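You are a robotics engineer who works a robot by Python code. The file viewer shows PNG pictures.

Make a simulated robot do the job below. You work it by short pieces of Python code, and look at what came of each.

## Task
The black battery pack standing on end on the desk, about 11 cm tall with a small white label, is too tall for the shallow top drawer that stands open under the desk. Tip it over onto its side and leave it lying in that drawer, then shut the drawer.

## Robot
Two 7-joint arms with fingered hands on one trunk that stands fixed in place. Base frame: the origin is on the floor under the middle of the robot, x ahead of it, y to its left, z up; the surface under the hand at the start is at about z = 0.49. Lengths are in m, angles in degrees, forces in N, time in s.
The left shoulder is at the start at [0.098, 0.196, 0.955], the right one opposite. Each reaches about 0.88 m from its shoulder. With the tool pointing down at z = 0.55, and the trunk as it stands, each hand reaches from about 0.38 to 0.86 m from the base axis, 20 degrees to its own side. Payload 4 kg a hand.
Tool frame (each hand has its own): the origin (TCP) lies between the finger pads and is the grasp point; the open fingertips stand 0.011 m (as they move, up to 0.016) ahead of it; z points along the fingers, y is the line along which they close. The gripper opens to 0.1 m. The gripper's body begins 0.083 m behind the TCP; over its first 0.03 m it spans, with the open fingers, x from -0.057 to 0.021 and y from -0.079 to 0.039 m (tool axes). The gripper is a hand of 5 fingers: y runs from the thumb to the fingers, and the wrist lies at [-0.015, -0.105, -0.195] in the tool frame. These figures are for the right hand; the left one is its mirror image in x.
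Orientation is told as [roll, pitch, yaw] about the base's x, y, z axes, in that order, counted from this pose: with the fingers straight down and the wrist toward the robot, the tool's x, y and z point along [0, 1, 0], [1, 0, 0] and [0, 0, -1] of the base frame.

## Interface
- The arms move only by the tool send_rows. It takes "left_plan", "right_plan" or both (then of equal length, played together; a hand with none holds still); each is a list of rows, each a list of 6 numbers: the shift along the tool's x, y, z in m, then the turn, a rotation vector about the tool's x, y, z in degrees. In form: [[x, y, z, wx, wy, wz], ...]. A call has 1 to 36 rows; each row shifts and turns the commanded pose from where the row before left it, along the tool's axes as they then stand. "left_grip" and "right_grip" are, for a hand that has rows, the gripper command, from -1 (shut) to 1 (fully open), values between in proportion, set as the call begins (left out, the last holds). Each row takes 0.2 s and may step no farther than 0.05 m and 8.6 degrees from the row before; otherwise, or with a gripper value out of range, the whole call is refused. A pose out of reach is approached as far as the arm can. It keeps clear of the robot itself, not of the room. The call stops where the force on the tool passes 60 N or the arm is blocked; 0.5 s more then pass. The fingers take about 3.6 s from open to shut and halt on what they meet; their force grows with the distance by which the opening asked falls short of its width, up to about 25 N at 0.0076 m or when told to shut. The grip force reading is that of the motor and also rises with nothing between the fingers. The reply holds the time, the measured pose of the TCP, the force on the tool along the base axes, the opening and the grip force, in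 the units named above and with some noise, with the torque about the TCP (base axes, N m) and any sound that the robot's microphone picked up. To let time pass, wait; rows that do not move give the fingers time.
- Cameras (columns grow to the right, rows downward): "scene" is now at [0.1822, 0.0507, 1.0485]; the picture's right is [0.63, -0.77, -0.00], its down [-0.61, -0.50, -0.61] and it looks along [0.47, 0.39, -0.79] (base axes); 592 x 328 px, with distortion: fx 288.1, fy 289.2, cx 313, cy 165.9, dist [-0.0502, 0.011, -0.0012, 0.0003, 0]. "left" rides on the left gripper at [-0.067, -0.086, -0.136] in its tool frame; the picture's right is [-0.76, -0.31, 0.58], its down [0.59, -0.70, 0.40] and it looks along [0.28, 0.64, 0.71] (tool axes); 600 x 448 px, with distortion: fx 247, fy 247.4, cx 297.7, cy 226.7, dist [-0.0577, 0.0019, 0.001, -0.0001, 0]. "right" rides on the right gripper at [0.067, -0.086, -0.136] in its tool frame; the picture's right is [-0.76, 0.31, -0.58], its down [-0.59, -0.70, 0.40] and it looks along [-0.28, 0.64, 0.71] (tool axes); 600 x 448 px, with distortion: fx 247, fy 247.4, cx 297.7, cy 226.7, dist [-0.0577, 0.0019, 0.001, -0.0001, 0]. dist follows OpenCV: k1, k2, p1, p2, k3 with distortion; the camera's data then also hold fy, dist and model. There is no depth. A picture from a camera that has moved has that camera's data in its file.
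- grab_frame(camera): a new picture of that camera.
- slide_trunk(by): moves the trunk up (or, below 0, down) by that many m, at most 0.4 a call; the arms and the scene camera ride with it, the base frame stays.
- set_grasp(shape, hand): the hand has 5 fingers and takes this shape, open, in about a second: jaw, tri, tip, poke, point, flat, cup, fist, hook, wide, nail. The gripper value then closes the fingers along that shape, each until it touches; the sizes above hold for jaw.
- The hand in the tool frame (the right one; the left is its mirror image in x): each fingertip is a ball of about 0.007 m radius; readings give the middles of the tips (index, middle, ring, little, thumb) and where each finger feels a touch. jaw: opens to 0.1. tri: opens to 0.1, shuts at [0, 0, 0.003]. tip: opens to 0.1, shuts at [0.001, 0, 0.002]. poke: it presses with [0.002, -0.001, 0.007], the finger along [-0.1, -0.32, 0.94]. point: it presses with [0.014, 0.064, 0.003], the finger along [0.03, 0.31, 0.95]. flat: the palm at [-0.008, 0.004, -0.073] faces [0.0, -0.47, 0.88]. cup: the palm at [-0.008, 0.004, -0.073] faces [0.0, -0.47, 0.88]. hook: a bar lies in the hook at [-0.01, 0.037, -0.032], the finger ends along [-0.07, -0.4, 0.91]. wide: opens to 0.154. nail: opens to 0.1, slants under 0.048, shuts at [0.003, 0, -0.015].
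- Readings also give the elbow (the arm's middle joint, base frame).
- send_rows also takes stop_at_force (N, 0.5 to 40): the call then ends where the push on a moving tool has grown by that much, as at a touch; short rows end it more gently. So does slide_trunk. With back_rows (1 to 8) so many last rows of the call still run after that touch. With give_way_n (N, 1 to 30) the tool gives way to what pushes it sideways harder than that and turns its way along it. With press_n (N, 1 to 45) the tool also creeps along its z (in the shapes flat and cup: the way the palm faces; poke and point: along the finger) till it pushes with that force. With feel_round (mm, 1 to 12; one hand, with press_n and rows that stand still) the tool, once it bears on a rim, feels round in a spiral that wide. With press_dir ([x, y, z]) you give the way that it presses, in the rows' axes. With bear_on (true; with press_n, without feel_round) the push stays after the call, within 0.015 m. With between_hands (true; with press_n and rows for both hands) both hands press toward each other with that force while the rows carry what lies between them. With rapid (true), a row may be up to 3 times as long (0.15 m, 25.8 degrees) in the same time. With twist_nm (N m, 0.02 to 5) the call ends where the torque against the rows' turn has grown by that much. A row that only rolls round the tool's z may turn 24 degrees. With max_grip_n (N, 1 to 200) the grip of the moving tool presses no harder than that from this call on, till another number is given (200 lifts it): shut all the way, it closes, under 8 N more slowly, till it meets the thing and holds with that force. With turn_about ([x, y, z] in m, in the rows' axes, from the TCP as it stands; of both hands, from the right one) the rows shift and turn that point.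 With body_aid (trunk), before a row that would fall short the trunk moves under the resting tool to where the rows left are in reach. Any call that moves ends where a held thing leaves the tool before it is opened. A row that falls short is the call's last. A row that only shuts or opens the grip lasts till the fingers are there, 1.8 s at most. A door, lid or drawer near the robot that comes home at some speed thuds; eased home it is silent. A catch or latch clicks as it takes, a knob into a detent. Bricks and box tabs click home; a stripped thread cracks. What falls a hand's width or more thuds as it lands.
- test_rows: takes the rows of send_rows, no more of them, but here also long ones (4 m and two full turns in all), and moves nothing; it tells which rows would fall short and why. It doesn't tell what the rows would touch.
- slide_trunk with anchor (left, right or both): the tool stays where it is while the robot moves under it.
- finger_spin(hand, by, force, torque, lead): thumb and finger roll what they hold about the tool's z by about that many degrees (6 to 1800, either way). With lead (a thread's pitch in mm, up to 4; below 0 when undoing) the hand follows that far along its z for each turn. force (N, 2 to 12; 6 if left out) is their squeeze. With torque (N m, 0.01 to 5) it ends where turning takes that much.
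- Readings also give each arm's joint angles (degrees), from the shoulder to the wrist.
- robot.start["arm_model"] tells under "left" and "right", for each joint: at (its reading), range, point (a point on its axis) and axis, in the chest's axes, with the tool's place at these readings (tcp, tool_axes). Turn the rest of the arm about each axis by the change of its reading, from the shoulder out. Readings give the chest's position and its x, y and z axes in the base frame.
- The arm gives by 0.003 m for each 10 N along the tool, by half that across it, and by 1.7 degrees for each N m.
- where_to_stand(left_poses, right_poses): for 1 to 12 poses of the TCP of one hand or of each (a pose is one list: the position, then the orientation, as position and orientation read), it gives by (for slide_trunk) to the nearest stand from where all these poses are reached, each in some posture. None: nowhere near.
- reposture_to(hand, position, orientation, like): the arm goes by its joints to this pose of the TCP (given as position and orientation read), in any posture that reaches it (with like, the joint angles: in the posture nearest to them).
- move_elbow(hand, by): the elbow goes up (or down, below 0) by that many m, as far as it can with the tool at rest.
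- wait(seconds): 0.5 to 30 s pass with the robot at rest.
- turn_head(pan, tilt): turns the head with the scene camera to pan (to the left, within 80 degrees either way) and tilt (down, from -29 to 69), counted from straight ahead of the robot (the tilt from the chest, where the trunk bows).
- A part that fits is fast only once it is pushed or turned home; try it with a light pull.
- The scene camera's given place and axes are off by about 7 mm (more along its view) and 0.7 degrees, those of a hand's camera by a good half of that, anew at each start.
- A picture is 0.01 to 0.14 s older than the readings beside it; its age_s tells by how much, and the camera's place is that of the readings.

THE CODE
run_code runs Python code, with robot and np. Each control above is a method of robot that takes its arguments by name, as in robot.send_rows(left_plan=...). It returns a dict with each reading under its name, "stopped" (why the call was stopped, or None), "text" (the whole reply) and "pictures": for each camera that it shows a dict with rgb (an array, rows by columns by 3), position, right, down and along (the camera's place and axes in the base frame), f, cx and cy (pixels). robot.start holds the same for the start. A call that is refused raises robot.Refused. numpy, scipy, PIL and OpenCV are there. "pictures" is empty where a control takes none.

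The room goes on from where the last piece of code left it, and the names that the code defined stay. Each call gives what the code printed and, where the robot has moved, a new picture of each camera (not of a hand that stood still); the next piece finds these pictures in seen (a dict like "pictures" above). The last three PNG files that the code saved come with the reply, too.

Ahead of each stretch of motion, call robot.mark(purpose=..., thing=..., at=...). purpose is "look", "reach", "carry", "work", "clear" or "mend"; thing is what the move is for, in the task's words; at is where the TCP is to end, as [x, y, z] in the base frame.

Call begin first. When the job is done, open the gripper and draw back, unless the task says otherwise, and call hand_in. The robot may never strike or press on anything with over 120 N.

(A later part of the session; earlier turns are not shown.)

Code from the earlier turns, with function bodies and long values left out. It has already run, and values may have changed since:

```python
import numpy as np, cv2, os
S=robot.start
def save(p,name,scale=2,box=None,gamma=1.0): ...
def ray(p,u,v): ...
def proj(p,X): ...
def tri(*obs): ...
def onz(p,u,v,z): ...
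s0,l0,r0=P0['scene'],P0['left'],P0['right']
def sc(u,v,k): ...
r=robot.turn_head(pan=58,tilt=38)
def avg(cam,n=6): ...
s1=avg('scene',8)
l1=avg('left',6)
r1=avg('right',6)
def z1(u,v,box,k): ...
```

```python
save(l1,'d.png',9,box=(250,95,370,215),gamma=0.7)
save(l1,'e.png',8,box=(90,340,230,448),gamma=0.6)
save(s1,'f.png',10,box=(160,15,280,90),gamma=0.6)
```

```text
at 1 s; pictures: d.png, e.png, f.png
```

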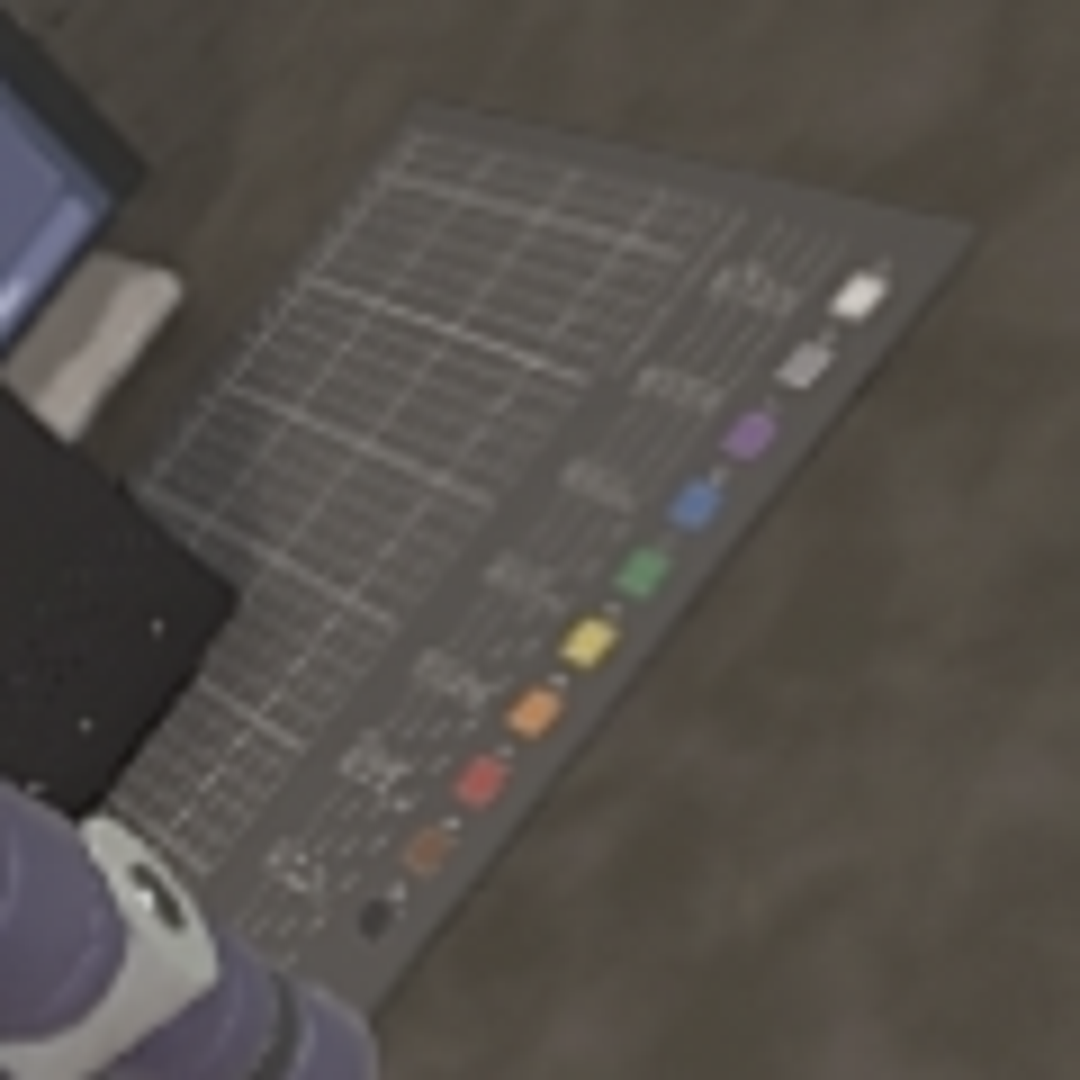

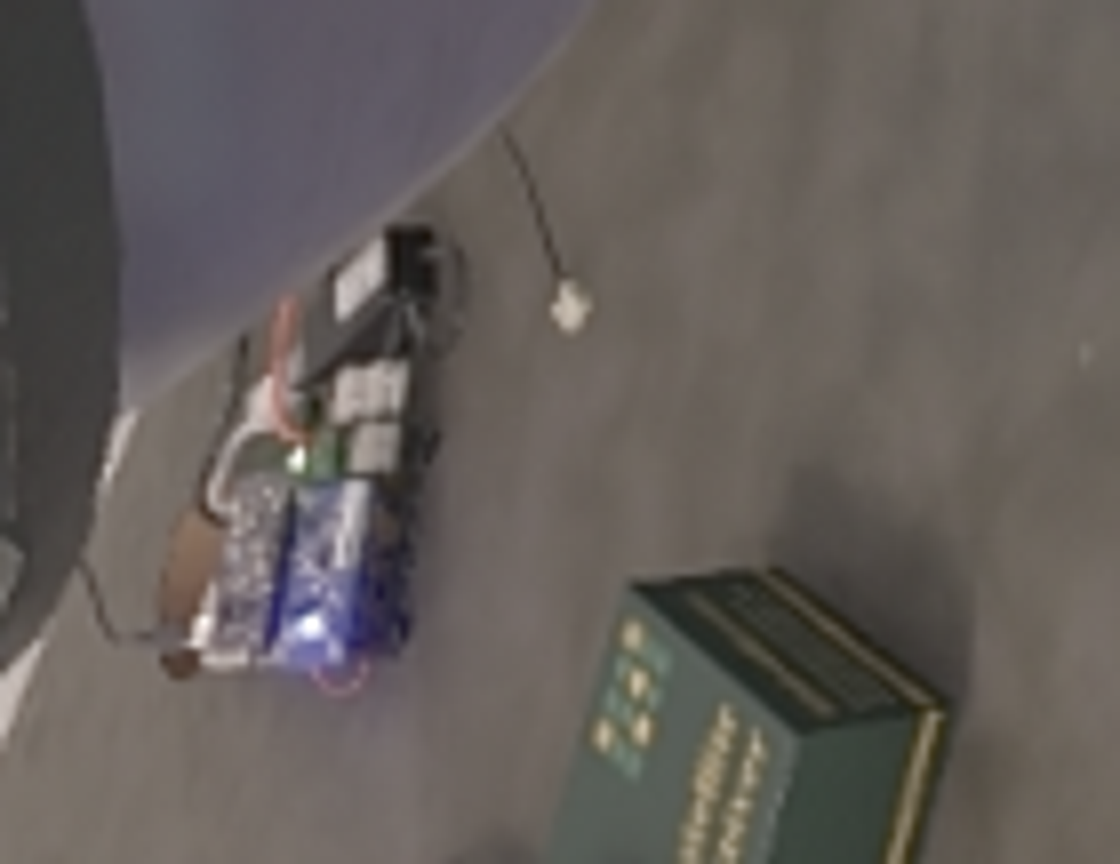

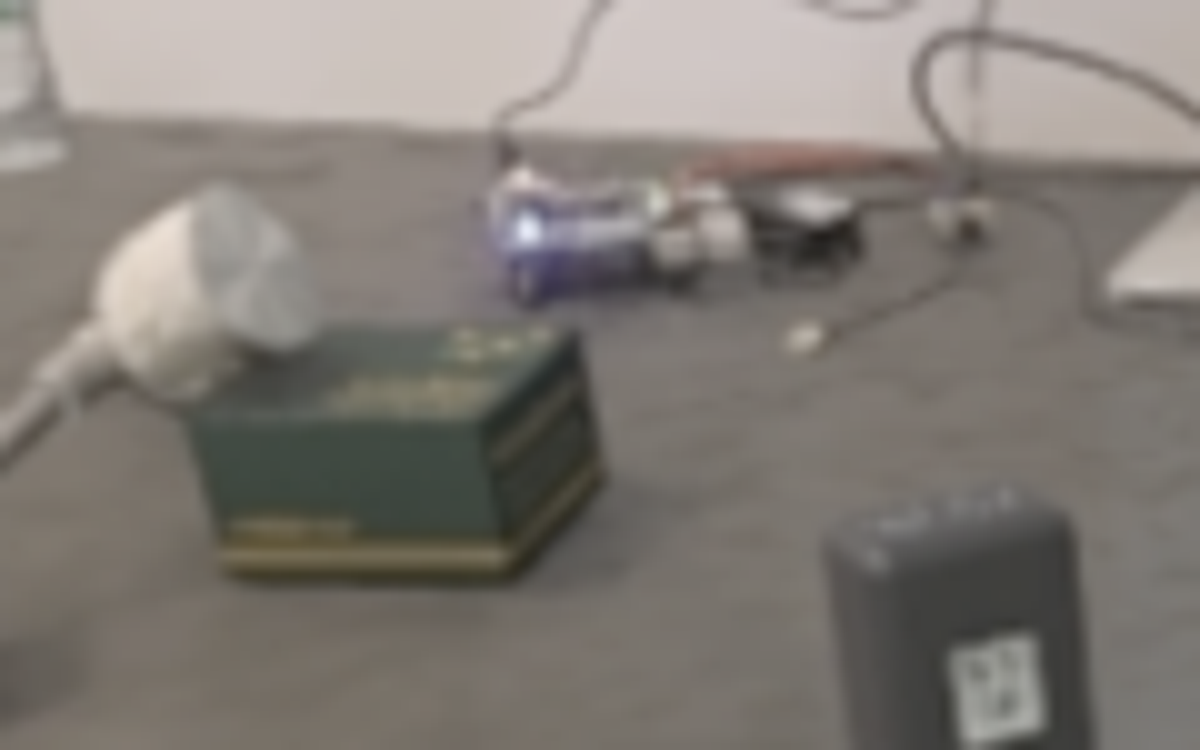

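```python
from scipy.optimize import least_squares
from scipy.spatial.transform import Rotation as Rot, Slerp
views={'s0':(s0,'scene'),'s1':(s1,'scene'),'l1':(l1,'left'),'r1':(r1,'right')}
A=lambda u,v:('s0',*z1(u,v,(270,40),5))
B=lambda u,v:('s1',*z1(u,v,(340,50),5))
C=lambda u,v:('r1',*z1(u,v,(0,0),6))
D=lambda u,v:('l1',*z1(u,v,(250,95),9))
E=lambda u,v:('l1',*z1(u,v,(90,340),8))
Ff=lambda u,v:('s1',*z1(u,v,(160,15),10))
La=lambda u,v:('l1',*z1(u,v,(380,100),6))
Rb=lambda u,v:('r1',*z1(u,v,(0,160),4))
Z0=lambda u,v:('s0',*z1(u,v,(95,0),12))
Z1=lambda u,v:('s1',*z1(u,v,(220,55),12))
feat={
'white':[B(755,321),C(916,595),D(859,296)],
'yellow':[B(487,245),C(485,383),D(589,642)],
'redsq':[B(391,218),C(299,293),D(480,781)],
'blue':[B(589,274),C(665,470),D(695,504)],
'matc':[B(820,364),C(992,690),D(978,227)],
'matc2':[B(918,162),C(1222,270),D(422,98)],
'nBL':[A(240,471),B(275,899),La(281,801),Rb(219,307)],
'nBR':[A(387,468),B(433,926),La(316,648),Rb(393,300)],
'nFR':[A(405,583),B(438,1058),La(502,662),Rb(397,430)],
'nFL':[A(249,589),B(265,1023),La(473,822),Rb(218,448)],
'penring':[A(323,364),B(382,801),La(130,679),Rb(334,174)],
'redlab':[A(783,924),La(1105,410),Rb(695,720)],
'blklab':[A(385,965),La(1099,806),Rb(335,834)],
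'erlab':[A(625,500),B(701,1030),La(439,428),Rb(623,335)],
'plug':[E(570,306),Ff(803,338)],
'led':[E(311,627),Ff(526,229)],
'box1':[E(800,735),Ff(482,421)],
'box2':[E(631,583),Ff(578,325)],
'h1':[A(531,1277),Rb(452,1102)],
'h2':[A(890,1230),Rb(735,968)],
'h1b':[A(511,1168),Rb(438,1035)],
'h2b':[A(855,1128),Rb(722,910)],
'lab1':[Z0(388,124),Z1(438,423)],
'lab2':[Z0(497,70),Z1(539,394)],
'cabR':[A(858,178),B(1022,737),Rb(842,88)],
'cabL':[A(40,228),B(125,614)],
}
def corr(p,e):
    Rm=np.stack([p['right'],p['down'],p['along']],1)
    U,_,Vt=np.linalg.svd(Rm);Rm=U@Vt
    R2=Rm@Rot.from_rotvec(e[3:]).as_matrix()
    q=dict(p);q['position']=p['position']+Rm@e[:3];q['right'],q['down'],q['along']=R2.T
    return q
cams=['scene','left','right']
sig={'scene':np.r_[.004,.004,.007,[np.radians(.5)]*3],'left':np.r_[.0025,.0025,.004,[np.radians(.3)]*3]};sig['right']=sig['left']
planes=[['white','yellow','redsq','blue','matc','matc2'],['nBL','nBR','nFR','nFL'],['redlab','blklab'],['h1','h2','h1b','h2b'],['cabR','cabL']]
def BA():
    names=list(feat)
    X0=np.array([tri(*[(views[a][0],u,v) for a,u,v in feat[n]])[0] for n in names])
    def res(x):
        e={c:x[6*i:6*i+6] for i,c in enumerate(cams)};X=x[18:].reshape(-1,3)
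        V={k:corr(p,e[c]) for k,(p,c) in views.items()}
        o=[]
        for n,Xi in zip(names,X):
            for a,u,v in feat[n]: o+=list((proj(V[a],Xi)[0]-[u,v])/0.35)
        for c in cams:o+=list(e[c]/sig[c])
        for pl in planes:
            z=np.array([X[names.index(n),2] for n in pl]);o+=list((z-z.mean())/0.0007)
        return np.array(o)
    s=least_squares(res,np.r_[np.zeros(18),X0.ravel()],x_scale=0.01,loss='soft_l1')
    e={c:s.x[6*i:6*i+6] for i,c in enumerate(cams)}
    cov=np.linalg.inv(s.jac.T@s.jac);sd=np.sqrt(np.diag(cov))[18:].reshape(-1,3)
    for c in cams:print(c,(e[c][:3]*1000).round(1),np.degrees(e[c][3:]).round(2))
    X=dict(zip(names,s.x[18:].reshape(-1,3)));i=0
    for n,q in zip(names,sd):
        k=2*len(feat[n]);print(n,X[n].round(4),(q*1000).round(1),np.abs(s.fun[i:i+k]*.35).max().round(2));i+=k
    return e,X
err,X=BA()
```

```text
scene [2.4 7.3 9.7] [-0.08  0.34  0.25]
left [ 1.1  0.9 -3.6] [ 0.18 -0.01 -0.25]
right [ 0.6 -2.5 -3. ] [-0.4  -0.08 -0.13]
white [0.8503 0.3624 0.7413] [6.1 3.5 5.5] 0.08
yellow [0.8076 0.4844 0.7413] [5.8 4.  5.5] 0.15
redsq [0.7912 0.5335 0.7411] [5.8 4.3 5.5] 0.12
blue [0.8251 0.436  0.7411] [5.9 3.8 5.5] 0.09
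matc [0.8387 0.3238 0.7407] [6.1 3.3 5.6] 0.76
matc2 [1.1264 0.4245 0.7411] [8.7 4.7 5.6] 0.56
nBL [0.5918 0.3615 0.4975] [4.3 3.4 7.3] 0.56
nBR [0.6435 0.305  0.4974] [4.7 3.2 7.3] 0.42
nFR [0.5867 0.2544 0.4975] [4.2 2.9 7.3] 0.32
nFL [0.5351 0.3104 0.4978] [3.8 3.  7.3] 0.47
penring [0.6857 0.3771 0.4977] [5.1 3.6 7.4] 0.18
redlab [0.5334 0.0316 0.4966] [3.9 2.8 7.7] 0.7
blklab [0.4171 0.1499 0.4965] [3.  2.3 7.7] 0.48
erlab [0.6991 0.197  0.4993] [5.2 3.  7.5] 0.13
plug [0.5377 1.1607 0.7441] [ 6.7 14.5  7.2] 0.26
led [0.4747 1.288  0.7656] [ 6.5 18.8  7.6] 0.1
box1 [0.3699 0.9712 0.7923] [ 3.9 10.   5.7] 0.61
box2 [0.4234 1.0409 0.7949] [ 4.7 11.6  6. ] 0.07
h1 [0.3458 0.0401 0.5193] [2.6 2.3 8. ] 0.42
h2 [ 0.4362 -0.0501  0.5195] [3.3 3.  8. ] 0.46
h1b [0.368  0.0628 0.5201] [3.7 2.9 8. ] 2.51
h2b [ 0.4601 -0.0261  0.5201] [3.9 3.  8. ] 1.83
lab1 [0.3823 0.6346 0.8082] [ 7.8 19.9  8.3] 0.1
lab2 [0.3964 0.6219 0.8145] [ 8.1 19.1  7.9] 0.07
cabR [0.8837 0.1866 0.595 ] [6.9 3.4 6.8] 0.07
cabL [0.5861 0.4847 0.595 ] [4.8 4.7 6.9] 0.24
at 1 s; pictures: none, as the robot has not moved
```

```python
V={k:corr(p,err[c]) for k,(p,c) in views.items()}
dd=np.array([1,1,0])/2**.5;ww=np.array([1,-1,0])/2**.5;zz=np.array([0,0,1.])
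def dw(X): X=np.array(X);return np.array([X@dd,X@ww,X[2]]).round(4)
def fromdw(d,w,z): return d*dd+w*ww+z*zz
def oz(o,z): return onz(V[o[0]],o[1],o[2],z)
for n in X: print(n,dw(X[n]))
print('pack base',[oz(Z1(u,v),.739) for u,v in [(345,705),(405,765),(618,692)]])
print('pack base',[oz(Z0(u,v),.739) for u,v in [(400,505),(495,565),(735,440)]])
for z in (.84,.845,.85):
    print('top',z,[oz(Z1(u,v),z) for u,v in [(262,150),(330,195),(575,135),(505,92)]], oz(('l1',*z1(250,555,(260,320),10)),z))
print('desk edge',[dw(oz(o,.739)) for o in [Z0(0,722),Z0(958,655),B(0,437),B(1259,585)]])
for z in (.565,.575):
    print('front top',z,[dw(oz(o,z)) for o in [A(97,1111),A(100,1160),A(1283,971),A(1303,1013)]])
print('floor',[dw(oz(o,.488)) for o in [A(695,283),A(1020,980),La(1280,220),Rb(165,1025),Rb(110,110)]])
for z in (.55,.56):
    print('walls',z,[dw(oz(o,z)) for o in [A(180,1095),A(216,1090),A(1115,988),A(1146,985),La(1300,92),La(1300,120),La(700,885),La(700,915),Rb(925,775),Rb(130,1055)]])
```

```text
white [0.8575 0.345  0.7413]
yellow [0.9136 0.2285 0.7413]
redsq [0.9366 0.1822 0.7411]
blue [0.8917 0.2752 0.7411]
matc [0.822  0.3641 0.7407]
matc2 [1.0967 0.4963 0.7411]
nBL [0.6741 0.1629 0.4975]
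nBR [0.6707 0.2393 0.4974]
nFR [0.5947 0.235  0.4975]
nFL [0.5978 0.1589 0.4978]
penring [0.7515 0.2182 0.4977]
redlab [0.3996 0.3548 0.4966]
blklab [0.4009 0.1889 0.4965]
erlab [0.6337 0.3551 0.4993]
plug [ 1.201  -0.4406  0.7441]
led [ 1.2464 -0.5751  0.7656]
box1 [ 0.9483 -0.4251  0.7923]
box2 [ 1.0354 -0.4366  0.7949]
h1 [0.2729 0.2161 0.5193]
h2 [0.273  0.3438 0.5195]
h1b [0.3046 0.2158 0.5201]
h2b [0.3069 0.3438 0.5201]
lab1 [ 0.719  -0.1784  0.8082]
lab2 [ 0.7201 -0.1595  0.8145]
cabR [0.7568 0.4929 0.595 ]
cabL [0.7572 0.0717 0.595 ]
pack base [array([0.37  , 0.6725, 0.739 ]), array([0.3704, 0.6438, 0.739 ]), array([0.4174, 0.6484, 0.739 ])]
pack base [array([0.3708, 0.6764, 0.739 ]), array([0.3708, 0.6456, 0.739 ]), array([0.4177, 0.6488, 0.739 ])]
top 0.84 [array([0.3775, 0.6954, 0.84  ]), array([0.3792, 0.6666, 0.84  ]), array([0.4291, 0.6708, 0.84  ]), array([0.4282, 0.7   , 0.84  ])] [0.37   0.6724 0.84  ]
top 0.845 [array([0.3729, 0.6813, 0.845 ]), array([0.3745, 0.6531, 0.845 ]), array([0.4233, 0.6573, 0.845 ]), array([0.4224, 0.6858, 0.845 ])] [0.3687 0.6687 0.845 ]
top 0.85 [array([0.3682, 0.6672, 0.85  ]), array([0.3698, 0.6397, 0.85  ]), array([0.4174, 0.6438, 0.85  ]), array([0.4166, 0.6716, 0.85  ])] [0.3675 0.665  0.85  ]
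desk edge [array([ 0.6826, -0.2618,  0.739 ]), array([ 0.6809, -0.1117,  0.739 ]), array([0.6815, 0.01  , 0.739 ]), array([0.6853, 0.483 , 0.739 ])]
front top 0.565 [array([0.3294, 0.0742, 0.565 ]), array([0.3133, 0.0742, 0.565 ]), array([0.3306, 0.4979, 0.565 ]), array([0.3147, 0.4965, 0.565 ])]
front top 0.575 [array([0.326 , 0.0746, 0.575 ]), array([0.3102, 0.0746, 0.575 ]), array([0.327 , 0.4893, 0.575 ]), array([0.3116, 0.4879, 0.575 ])]
floor [array([0.809 , 0.4511, 0.488 ]), array([0.3676, 0.4503, 0.488 ]), array([0.3422, 0.447 , 0.488 ]), array([0.3448, 0.1165, 0.488 ]), array([0.8002, 0.1178, 0.488 ])]
walls 0.55 [array([0.3373, 0.1021, 0.55  ]), array([0.3378, 0.1146, 0.55  ]), array([0.3373, 0.4441, 0.55  ]), array([0.3369, 0.4562, 0.55  ]), array([0.348 , 0.4554, 0.55  ]), array([0.3489, 0.4421, 0.55  ]), array([0.5163, 0.1242, 0.55  ]), array([0.5153, 0.1131, 0.55  ]), array([0.3298, 0.4557, 0.55  ]), array([0.3445, 0.1151, 0.55  ])]
walls 0.56 [array([0.3338, 0.102 , 0.56  ]), array([0.3342, 0.1142, 0.56  ]), array([0.3338, 0.4369, 0.56  ]), array([0.3335, 0.4487, 0.56  ]), array([0.3506, 0.4463, 0.56  ]), array([0.3515, 0.4334, 0.56  ]), array([0.5161, 0.1206, 0.56  ]), array([0.5152, 0.1096, 0.56  ]), array([0.3311, 0.452 , 0.56  ]), array([0.3456, 0.117 , 0.56  ])]
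at 1 s; pictures: none, as the robot has not moved
```

```python
R0=np.array([[0,1,0],[1,0,0],[0,0,-1.]]).T
def ori2R(o): return Rot.from_euler('xyz',o,degrees=True).as_matrix()@R0
def R2ori(R): return Rot.from_matrix(R@R0.T).as_euler('xyz',degrees=True)
def rows_of(poses):
    out=[]
    for (p,R),(q,Q) in zip(poses[:-1],poses[1:]):
        out.append([float(a) for a in np.r_[R.T@(np.array(q)-p),Rot.from_matrix(R.T@Q).as_rotvec(degrees=True)]])
    return out
cur=(np.array(r['left_position']),ori2R(r['left_orientation']))
pc=np.array([0.393,0.659,0.795]);py=4.5
Ra=ori2R([90,0,py]); Rb_=Ra@Rot.from_euler('z',180,degrees=True).as_matrix()
for nm,Rg in (('A',Ra),('A80',ori2R([80,0,py])),('B',Rb_)):
    for yaw in (-45,45):
        Rp=ori2R([0,0,yaw])
        pl=fromdw(.5,.28,.505)
        ps=[cur,(pc-.09*Rg[:,2]+[0,0,.02],Rg),(pc,Rg),(pc+[0,0,.04],Rg),(fromdw(.55,0.,.83),Slerp([0,1],Rot.from_matrix([Rg,Rp]))(.4).as_matrix()),(pl+[0,0,.13],Rp),(pl,Rp)]
        t=robot.test_rows(left_plan=rows_of(ps))
        print(nm,yaw,t['text'])
print(t.keys())
```

```text
A -45 left hand would fall short: row 4, 5, 6 (row 4: joint 4 at its end (1 is at the shoulder); short by 0.167 m and 25.0 degrees; another posture of the arm reaches the last pose; with body_aid the robot looks for a place from which the rows are in reach)
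left fingertips at the last pose, as now bent (base frame): [[0.586, 0.112, 0.506], [0.599, 0.123, 0.502], [0.612, 0.134, 0.506], [0.619, 0.148, 0.527], [0.51, 0.197, 0.503]]
A 45 left hand would fall short: row 4, 5 (row 4: joint 4 at its end (1 is at the shoulder); short by 0.136 m and 19.0 degrees; another posture of the arm reaches the last pose; with body_aid the robot looks for a place from which the rows are in reach)
left fingertips at the last pose, as now bent (base frame): [[0.594, 0.19, 0.506], [0.584, 0.203, 0.502], [0.572, 0.216, 0.506], [0.558, 0.223, 0.527], [0.51, 0.114, 0.503]]
A80 -45 left hand would fall short: row 4, 5 (row 4: joint 4 at its end (1 is at the shoulder); short by 0.159 m and 21.0 degrees; another posture of the arm reaches the last pose; with body_aid the robot looks for a place from which the rows are in reach)
left fingertips at the last pose, as now bent (base frame): [[0.586, 0.112, 0.506], [0.599, 0.123, 0.502], [0.612, 0.134, 0.506], [0.619, 0.148, 0.527], [0.51, 0.197, 0.503]]
A80 45 left hand would fall short: row 4, 5 (row 4: joint 4 at its end (1 is at the shoulder); short by 0.141 m and 19.0 degrees; another posture of the arm reaches the last pose; with body_aid the robot looks for a place from which the rows are in reach)
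left fingertips at the last pose, as now bent (base frame): [[0.594, 0.19, 0.506], [0.584, 0.203, 0.502], [0.572, 0.216, 0.506], [0.558, 0.223, 0.527], [0.51, 0.114, 0.503]]
B -45 every row is in reach
left fingertips at the last pose, as now bent (base frame): [[0.586, 0.112, 0.506], [0.599, 0.123, 0.502], [0.612, 0.134, 0.506], [0.619, 0.148, 0.527], [0.51, 0.196, 0.503]]
B 45 left hand would fall short: row 4, 5, 6 (row 4: joint 2, 6 at its end (1 is at the shoulder); short by 0.108 m and 24.0 degrees; another posture of the arm reaches the last pose; with body_aid the robot looks for a place from which the rows are in reach)
left fingertips at the last pose, as now bent (base frame): [[0.594, 0.19, 0.506], [0.584, 0.203, 0.502], [0.572, 0.216, 0.506], [0.558, 0.223, 0.527], [0.51, 0.114, 0.503]]
dict_keys(['stopped', 'text', 'left hand would fall short', 'left fingertips at the last pose, as now bent (base frame)', 'pictures'])
at 1 s; pictures: scene
```

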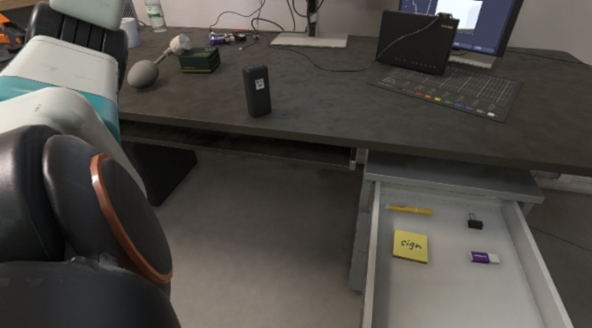

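```python
AM=S['arm_model']['left']
ch_p=np.array(S['chest position']);ch_R=np.array(S['chest axes']).T
def fk(q,M=AM):
    R=np.eye(3);t=np.zeros(3);pts=[];axs=[]
    for i in range(7):
        a=np.array(M['axis'][i]);a/=np.linalg.norm(a);p=np.array(M['point'][i])
        pts.append(ch_p+ch_R@(R@p+t));axs.append(ch_R@R@a)
        Ri=Rot.from_rotvec(a*np.radians(q[i]-M['at'][i])).as_matrix()
        t=R@(p-Ri@p)+t;R=R@Ri
    return ch_p+ch_R@(R@np.array(M['tcp'])+t),ch_R@R@np.array(M['tool_axes']).T,np.array(pts),np.array(axs)
rng=np.array(AM['range'])
def ik(p,R,q0,it=30,bias=0.02):
    q=np.array(q0,float)
    for k in range(it):
        P,Q,pts,axs=fk(q)
        e=np.r_[p-P,0.3*Rot.from_matrix(R@Q.T).as_rotvec()]
        J=np.r_[np.cross(axs,P-pts).T,0.3*axs.T]
        Ji=J.T@np.linalg.inv(J@J.T+1e-4*np.eye(6))
        u=(q-rng.mean(1))/(np.diff(rng,axis=1)[:,0]/2)
        dq=Ji@e+((np.eye(7)-Ji@J)@(-bias*u**3*3) if k<3 else 0)
        q=np.clip(q+np.degrees(dq),rng[:,0],rng[:,1])
        if k>3 and np.linalg.norm(e)<1e-4:break
    return q,np.linalg.norm(e)
from scipy.interpolate import PchipInterpolator, CubicSpline
from scipy.spatial.transform import RotationSpline
def path(ps,step=0.03,ang=7.0,ease=(True,True),smooth=True):
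    P=np.array([p for p,_ in ps]);Rs=Rot.from_matrix([R for _,R in ps])
    L=np.maximum(np.linalg.norm(np.diff(P,axis=0),axis=1)/step,np.degrees((Rs[:-1].inv()*Rs[1:]).magnitude())/ang)
    s=np.r_[0,np.cumsum(L)]
    u=np.linspace(0,s[-1],600)
    fp=PchipInterpolator(s,P)
    Q=Rs.as_quat()
    for i in range(1,len(Q)):
        if Q[i]@Q[i-1]<0:Q[i]*=-1
    fq=PchipInterpolator(s,Q)
    pp=fp(u);rr=Rot.from_quat(fq(u))
    c=np.r_[0,np.cumsum(np.maximum(np.linalg.norm(np.diff(pp,axis=0),axis=1)/step,np.degrees((rr[:-1].inv()*rr[1:]).magnitude())/ang))]
    n=1
    while True:
        v=np.ones(n);i=np.arange(n)
        if ease[0]:v=np.minimum(v,(i+1)/3)
        if ease[1]:v=np.minimum(v,(n-i)/3)
        if v.sum()>=c[-1]:break
        n+=1
    uu=np.interp(np.r_[0,np.cumsum(v)]/v.sum()*c[-1],c,u)
    return [(fp(x),Rot.from_quat(fq(x)).as_matrix()) for x in uu]
def sim(poses,q,every=3):
    for i,(p,R) in enumerate(poses):
        q,e=ik(p,R,q)
        if i%every==0 or i==len(poses)-1:
            pts=fk(q)[2];print(i,p.round(3),q.round(0),round(e,3),'elb',dw(pts[3]).round(2),'wr',dw(pts[5]).round(2))
    return q
np.set_printoptions(suppress=True,linewidth=200)
q0=np.array(r['left_joint angles'])
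print(fk(q0)[0],fk(q0)[2])
mix=lambda A_,B_,t:Slerp([0,1],Rot.from_matrix([A_,B_]))(t).as_matrix()
for nm,Rg,yaw in (('A',Ra,-45),('A',Ra,45),('B',Rb_,-45)):
    print(nm,yaw)
    Rp=ori2R([0,0,yaw]);pl=fromdw(.5,.28,.505)
    q=sim(path([cur,(pc-.08*Rg[:,2]+[0,0,.02],Rg),(pc,Rg)]),q0,4)
    q=sim(path([(pc,Rg),(pc+[0,0,.04],Rg),(fromdw(.66,0.05,.85),mix(Rg,Rp,.5)),(pl+[0,0,.16],Rp),(pl,Rp)]),q,4)
```

```text
[0.3785076  0.49630637 1.03223343] [[0.09919809 0.12450786 0.955216  ]
 [0.09916258 0.19550786 0.9552018 ]
 [0.10039184 0.29811328 0.94597915]
 [0.11819731 0.53952178 0.950713  ]
 [0.17068762 0.55068936 1.0419926 ]
 [0.27331159 0.5109216  1.22713777]
 [0.30639599 0.51099998 1.18324229]]
A -45
0 [0.378 0.497 1.031] [  23.   84.   53.  105.   91. -114.   12.] 0.0 elb [ 0.47 -0.3   0.95] wr [ 0.55 -0.17  1.23]
4 [0.385 0.499 0.989] [  17.   81.   53.  121.   75. -114.    6.] 0.0 elb [ 0.46 -0.3   0.92] wr [ 0.51 -0.11  1.18]
8 [0.393 0.506 0.938] [   3.   75.   51.  139.   47. -112.   -1.] 0.0 elb [ 0.45 -0.3   0.89] wr [ 0.47 -0.05  1.08]
12 [0.398 0.527 0.879] [ -17.   69.   39.  144.    4. -103.   -6.] 0.019 elb [ 0.42 -0.32  0.85] wr [ 0.47 -0.02  0.94]
16 [0.398 0.602 0.806] [-27.  58.  30. 133. -27. -80.  -4.] 0.0 elb [ 0.35 -0.35  0.81] wr [ 0.5  -0.06  0.82]
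19 [0.393 0.659 0.795] [-26.  52.  36. 125. -27. -66.  -7.] 0.0 elb [ 0.33 -0.35  0.79] wr [ 0.54 -0.11  0.81]
0 [0.393 0.659 0.795] [-25.  51.  36. 125. -27. -66.  -8.] 0.0 elb [ 0.33 -0.34  0.79] wr [ 0.54 -0.11  0.81]
4 [0.415 0.62  0.844] [-19.  55.  41. 132.  -6. -75. -21.] 0.0 elb [ 0.36 -0.33  0.79] wr [ 0.52 -0.08  0.89]
8 [0.468 0.517 0.849] [ -1.  71.  30. 135.  26. -91. -14.] 0.0 elb [ 0.44 -0.3   0.86] wr [ 0.51 -0.01  0.97]
12 [0.508 0.408 0.848] [  5. 104.  16. 131.  60. -71.  13.] 0.0 elb [ 0.47 -0.27  1.04] wr [0.51 0.05 1.02]
16 [0.529 0.301 0.813] [-12. 117.  27. 127.  75. -52.  21.] 0.0 elb [ 0.49 -0.21  1.09] wr [0.51 0.1  1.01]
20 [0.544 0.205 0.749] [-30. 125.  34. 122.  80. -33.  24.] 0.0 elb [ 0.52 -0.14  1.08] wr [0.51 0.15 0.95]
24 [0.552 0.156 0.65 ] [-50. 131.  38. 115.  66. -19.  35.] 0.0 elb [ 0.54 -0.08  1.03] wr [0.52 0.17 0.84]
28 [0.552 0.156 0.534] [-66. 136.  39. 105.  28. -13.  66.] 0.027 elb [ 0.55 -0.04  0.97] wr [0.52 0.18 0.74]
30 [0.552 0.156 0.505] [-66. 141.  35. 101.   4. -12.  92.] 0.049 elb [ 0.55 -0.02  0.97] wr [0.53 0.19 0.73]
A 45
0 [0.378 0.497 1.031] [  23.   84.   53.  105.   91. -114.   12.] 0.0 elb [ 0.47 -0.3   0.95] wr [ 0.55 -0.17  1.23]
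4 [0.385 0.499 0.989] [  17.   81.   53.  121.   75. -114.    6.] 0.0 elb [ 0.46 -0.3   0.92] wr [ 0.51 -0.11  1.18]
8 [0.393 0.506 0.938] [   3.   75.   51.  139.   47. -112.   -1.] 0.0 elb [ 0.45 -0.3   0.89] wr [ 0.47 -0.05  1.08]
12 [0.398 0.527 0.879] [ -17.   69.   39.  144.    4. -103.   -6.] 0.019 elb [ 0.42 -0.32  0.85] wr [ 0.47 -0.02  0.94]
16 [0.398 0.602 0.806] [-27.  58.  30. 133. -27. -80.  -4.] 0.0 elb [ 0.35 -0.35  0.81] wr [ 0.5  -0.06  0.82]
19 [0.393 0.659 0.795] [-26.  52.  36. 125. -27. -66.  -7.] 0.0 elb [ 0.33 -0.35  0.79] wr [ 0.54 -0.11  0.81]
0 [0.393 0.659 0.795] [-25.  51.  36. 125. -27. -66.  -8.] 0.0 elb [ 0.33 -0.34  0.79] wr [ 0.54 -0.11  0.81]
4 [0.415 0.62  0.844] [-11.  55.  33. 131. -15. -81. -15.] 0.0 elb [ 0.37 -0.32  0.78] wr [ 0.53 -0.06  0.88]
8 [0.468 0.517 0.849] [  30.   55.   -1.  131.  -11. -112.   -6.] 0.0 elb [ 0.46 -0.21  0.77] wr [0.52 0.06 0.94]
12 [0.508 0.408 0.848] [  50.   12.    3.  126.  -44. -115.  -28.] 0.0 elb [0.41 0.04 0.7 ] wr [0.49 0.14 0.99]
16 [0.529 0.301 0.813] [  52.   -9.    3.  124.  -56. -114.  -17.] 0.0 elb [0.33 0.13 0.7 ] wr [0.45 0.2  0.99]
20 [0.544 0.205 0.749] [  44.  -21.   -0.  122.  -56. -109.    5.] 0.0 elb [0.25 0.15 0.69] wr [0.42 0.24 0.94]
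24 [0.552 0.156 0.65 ] [  31.  -20.   -5.  117.  -47. -100.   28.] 0.0 elb [0.2  0.1  0.65] wr [0.39 0.26 0.84]
28 [0.552 0.156 0.534] [ 22. -13.  -7. 107. -40. -88.  43.] 0.0 elb [0.2  0.04 0.63] wr [0.39 0.26 0.73]
30 [0.552 0.156 0.505] [ 21. -10.  -9. 103. -38. -85.  48.] 0.0 elb [0.21 0.02 0.62] wr [0.39 0.26 0.7 ]
B -45
0 [0.378 0.497 1.031] [  23.   84.   53.  105.   91. -114.   12.] 0.0 elb [ 0.47 -0.3   0.95] wr [ 0.55 -0.17  1.23]
4 [0.383 0.497 1.011] [  17.   92.   46.   95.  103. -114.   -2.] 0.0 elb [ 0.46 -0.3   0.99] wr [ 0.61 -0.14  1.22]
8 [0.387 0.499 0.989] [   6.  106.   34.   83.  117. -115.  -23.] 0.0 elb [ 0.47 -0.27  1.06] wr [ 0.68 -0.08  1.2 ]
12 [0.39  0.501 0.97 ] [  -4.  124.   16.   76.  131. -115.  -49.] 0.001 elb [ 0.47 -0.2   1.13] wr [ 0.73 -0.01  1.16]
16 [0.393 0.505 0.95 ] [ -16.  140.    3.   76.  135. -115.  -75.] 0.001 elb [ 0.48 -0.11  1.16] wr [0.73 0.06 1.09]
20 [0.396 0.511 0.927] [ -24.  147.   -0.   83.  127. -115.  -91.] 0.001 elb [ 0.49 -0.05  1.16] wr [0.71 0.11 1.01]
24 [0.398 0.524 0.893] [ -31.  147.    2.   93.  112. -115. -101.] 0.007 elb [ 0.5  -0.04  1.13] wr [0.66 0.13 0.91]
28 [0.399 0.576 0.818] [ -43.  144.    1.   96.   94. -111. -108.] 0.0 elb [ 0.53 -0.03  1.07] wr [0.64 0.09 0.8 ]
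32 [0.393 0.659 0.795] [ -48.  138.   -2.   85.   85. -105. -116.] 0.0 elb [ 0.54 -0.06  1.04] wr [0.7  0.03 0.78]
0 [0.393 0.659 0.795] [ -48.  138.   -2.   85.   85. -105. -116.] 0.0 elb [ 0.54 -0.06  1.04] wr [0.7  0.03 0.78]
4 [0.41  0.629 0.843] [ -40.  139.    1.   83.   93. -110. -118.] 0.0 elb [ 0.53 -0.06  1.08] wr [0.72 0.07 0.86]
8 [0.452 0.551 0.848] [ -42.  142.   14.   69.  114. -115. -109.] 0.0 elb [ 0.53 -0.04  1.08] wr [0.75 0.13 0.93]
12 [0.493 0.461 0.85 ] [ -41.  142.   25.   62.  132. -113.  -89.] 0.0 elb [ 0.53 -0.04  1.08] wr [0.76 0.17 1.  ]
16 [0.519 0.354 0.834] [-37. 136.  37.  75. 140. -95. -61.] 0.0 elb [ 0.52 -0.07  1.09] wr [0.71 0.18 1.03]
20 [0.537 0.254 0.784] [-36. 127.  42.  98. 133. -61. -35.] 0.0 elb [ 0.53 -0.12  1.08] wr [0.62 0.17 0.99]
24 [0.55  0.169 0.706] [-37. 133.  30. 115. 101. -19.   6.] 0.0 elb [ 0.53 -0.09  1.09] wr [0.53 0.17 0.9 ]
28 [0.552 0.156 0.592] [-60. 133.  40. 111.  50. -16.  47.] 0.0 elb [ 0.55 -0.06  0.99] wr [0.52 0.17 0.79]
32 [0.552 0.156 0.505] [-66. 141.  35. 101.   4. -12.  92.] 0.049 elb [ 0.55 -0.02  0.97] wr [0.53 0.19 0.73]
at 1 s; pictures: none, as the robot has not moved
```

```python
Rg=Ra
def T(ps):
    t=robot.test_rows(left_plan=rows_of(ps));return t['text'].split('\n')[0]
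pre=(pc-.075*Rg[:,2]+[0,0,.03],ori2R([80,0,py]))
mid=(np.array([0.395,0.555,0.92]),ori2R([42,0,2]))
app=[cur,mid,pre,(pc,Rg)]
print(T(path(app)))
q=sim(path(app),q0,2)
for yaw in (-45,-20,0,20,45):
    Rp=ori2R([0,0,yaw]);pl=fromdw(.5,.28,.505)
    car=path([(pc,Rg),(pc+[0,0,.04],Rg),(fromdw(.66,0.05,.85),mix(Rg,Rp,.5)),(pl+[0,0,.16],Rp),(pl,Rp)],.06,14,(False,False))
    print(yaw,len(car),T(app+car[1:]))
```

```text
every row is in reach
0 [0.378 0.497 1.031] [  23.   84.   53.  105.   91. -114.   12.] 0.0 elb [ 0.47 -0.3   0.95] wr [ 0.55 -0.17  1.23]
2 [0.381 0.508 1.013] [  21.   82.   54.  109.   85. -114.    8.] 0.0 elb [ 0.47 -0.3   0.93] wr [ 0.55 -0.16  1.21]
4 [0.388 0.527 0.979] [  16.   77.   55.  117.   71. -113.   -0.] 0.0 elb [ 0.46 -0.3   0.9 ] wr [ 0.54 -0.13  1.17]
6 [0.393 0.545 0.944] [   9.   71.   56.  126.   57. -110.   -7.] 0.0 elb [ 0.45 -0.3   0.87] wr [ 0.52 -0.11  1.12]
8 [0.396 0.559 0.909] [  -1.   66.   55.  133.   41. -104.  -12.] 0.0 elb [ 0.43 -0.31  0.84] wr [ 0.51 -0.09  1.05]
10 [0.397 0.566 0.876] [-10.  61.  50. 139.  22. -97. -14.] 0.0 elb [ 0.4  -0.32  0.82] wr [ 0.5  -0.07  0.99]
12 [0.399 0.574 0.844] [-17.  58.  40. 140.  -0. -89. -13.] 0.0 elb [ 0.37 -0.33  0.8 ] wr [ 0.49 -0.06  0.92]
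14 [0.398 0.605 0.812] [-21.  53.  33. 134. -20. -78. -11.] 0.0 elb [ 0.34 -0.34  0.79] wr [ 0.5  -0.07  0.84]
16 [0.394 0.65  0.797] [-23.  49.  35. 126. -26. -66. -11.] 0.0 elb [ 0.32 -0.34  0.77] wr [ 0.53 -0.1   0.81]
17 [0.393 0.659 0.795] [-22.  48.  36. 125. -27. -64. -12.] 0.0 elb [ 0.32 -0.34  0.77] wr [ 0.54 -0.11  0.81]
-45 15 every row is in reach
-20 15 left hand would fall short: row 17 (row 17: joint 1, 2 at its end (1 is at the shoulder); short by 0.005 m and 0.0 degrees; another posture of the arm reaches the last pose; with body_aid the robot looks for a place from which the rows are in reach)
0 15 left hand would fall short: row 17 (row 17: joint 1, 2 at its end (1 is at the shoulder); short by 0.027 m and 0.0 degrees; another posture of the arm reaches the last pose; with body_aid the robot looks for a place from which the rows are in reach)
20 15 every row is in reach
45 15 every row is in reach
at 1 s; pictures: scene
```

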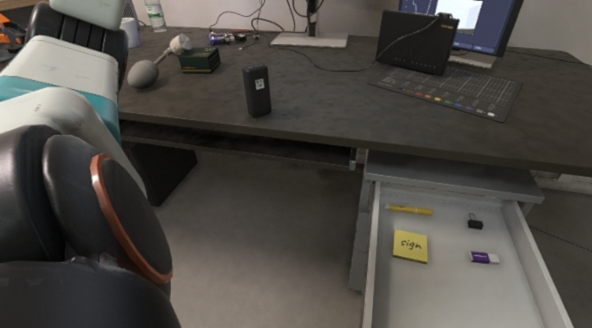

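```python
pc=np.array([0.393,0.659,0.792])
pre=(pc-.065*Rg[:,2]+[0,0,.012],ori2R([86,0,py]))
mid=(np.array([0.395,0.558,0.915]),ori2R([43,0,2]))
pp=path([cur,mid,pre],.035,7.5)
msg=T(pp);print(len(pp),msg)
def show(r,h='left'):
    print('stopped:',r['stopped'])
    print('\n'.join(l for l in r['text'].split('\n') if not l.startswith('right' if h=='left' else 'left')))
def pose(r,h='left'): return (np.array(r[h+'_position']),ori2R(r[h+'_orientation']))
if msg.startswith('every'):
    robot.mark(purpose='reach',thing='black battery pack',at=pc.tolist())
    r=robot.send_rows(left_plan=rows_of(pp),left_grip=1)
    cmd=pp[-1]
    show(r)
    l2=avg('left',6);s2=avg('scene',6)
    save(l2,'a.png',2,gamma=0.6);save(l2,'b.png',6,box=(260,190,440,380),gamma=0.55);save(s2,'c.png',5,box=(130,20,330,200),gamma=0.6)
```

```text
15 every row is in reach
stopped: None
t: 4.5
left_position: [0.3998, 0.5927, 0.8045]
left_orientation: [85.9, 0.2, 4.5]
left_contact_force: [-0.4, 0.5, -1.1]
left_wrist_torque: [-0.02, -0.02, 0.04]
left_gripper_width: 0.0997
left_grasp_force: 0.1
left_shape: jaw
left_fingertips: [[-0.0062, 0.0552, 0.0], [0.0103, 0.0569, 0.0036], [0.0279, 0.0583, -0.0002], [0.0432, 0.0525, -0.0209], [-0.0003, -0.058, 0.0033]]
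left_joint angles: [-18.4, 51.2, 29.1, 134.4, -24.0, -78.4, -12.9]
left_elbow: [0.0096, 0.4756, 0.772]
left joints allow a turn about the tool's z of: [210.0, -220.0]
trunk travel left (down, up): [-0.157, 0.59]
chest position: [0.0801, -0.0006, 0.9606]
chest axes: [[0.9646, -0.0003, -0.2638], [0.0003, 1.0, -0.0001], [0.2638, 0.0, 0.9646]]
head pan, tilt: [58.0, 38.1]
at 4 s; pictures: scene, left, a.png, b.png, c.png
```

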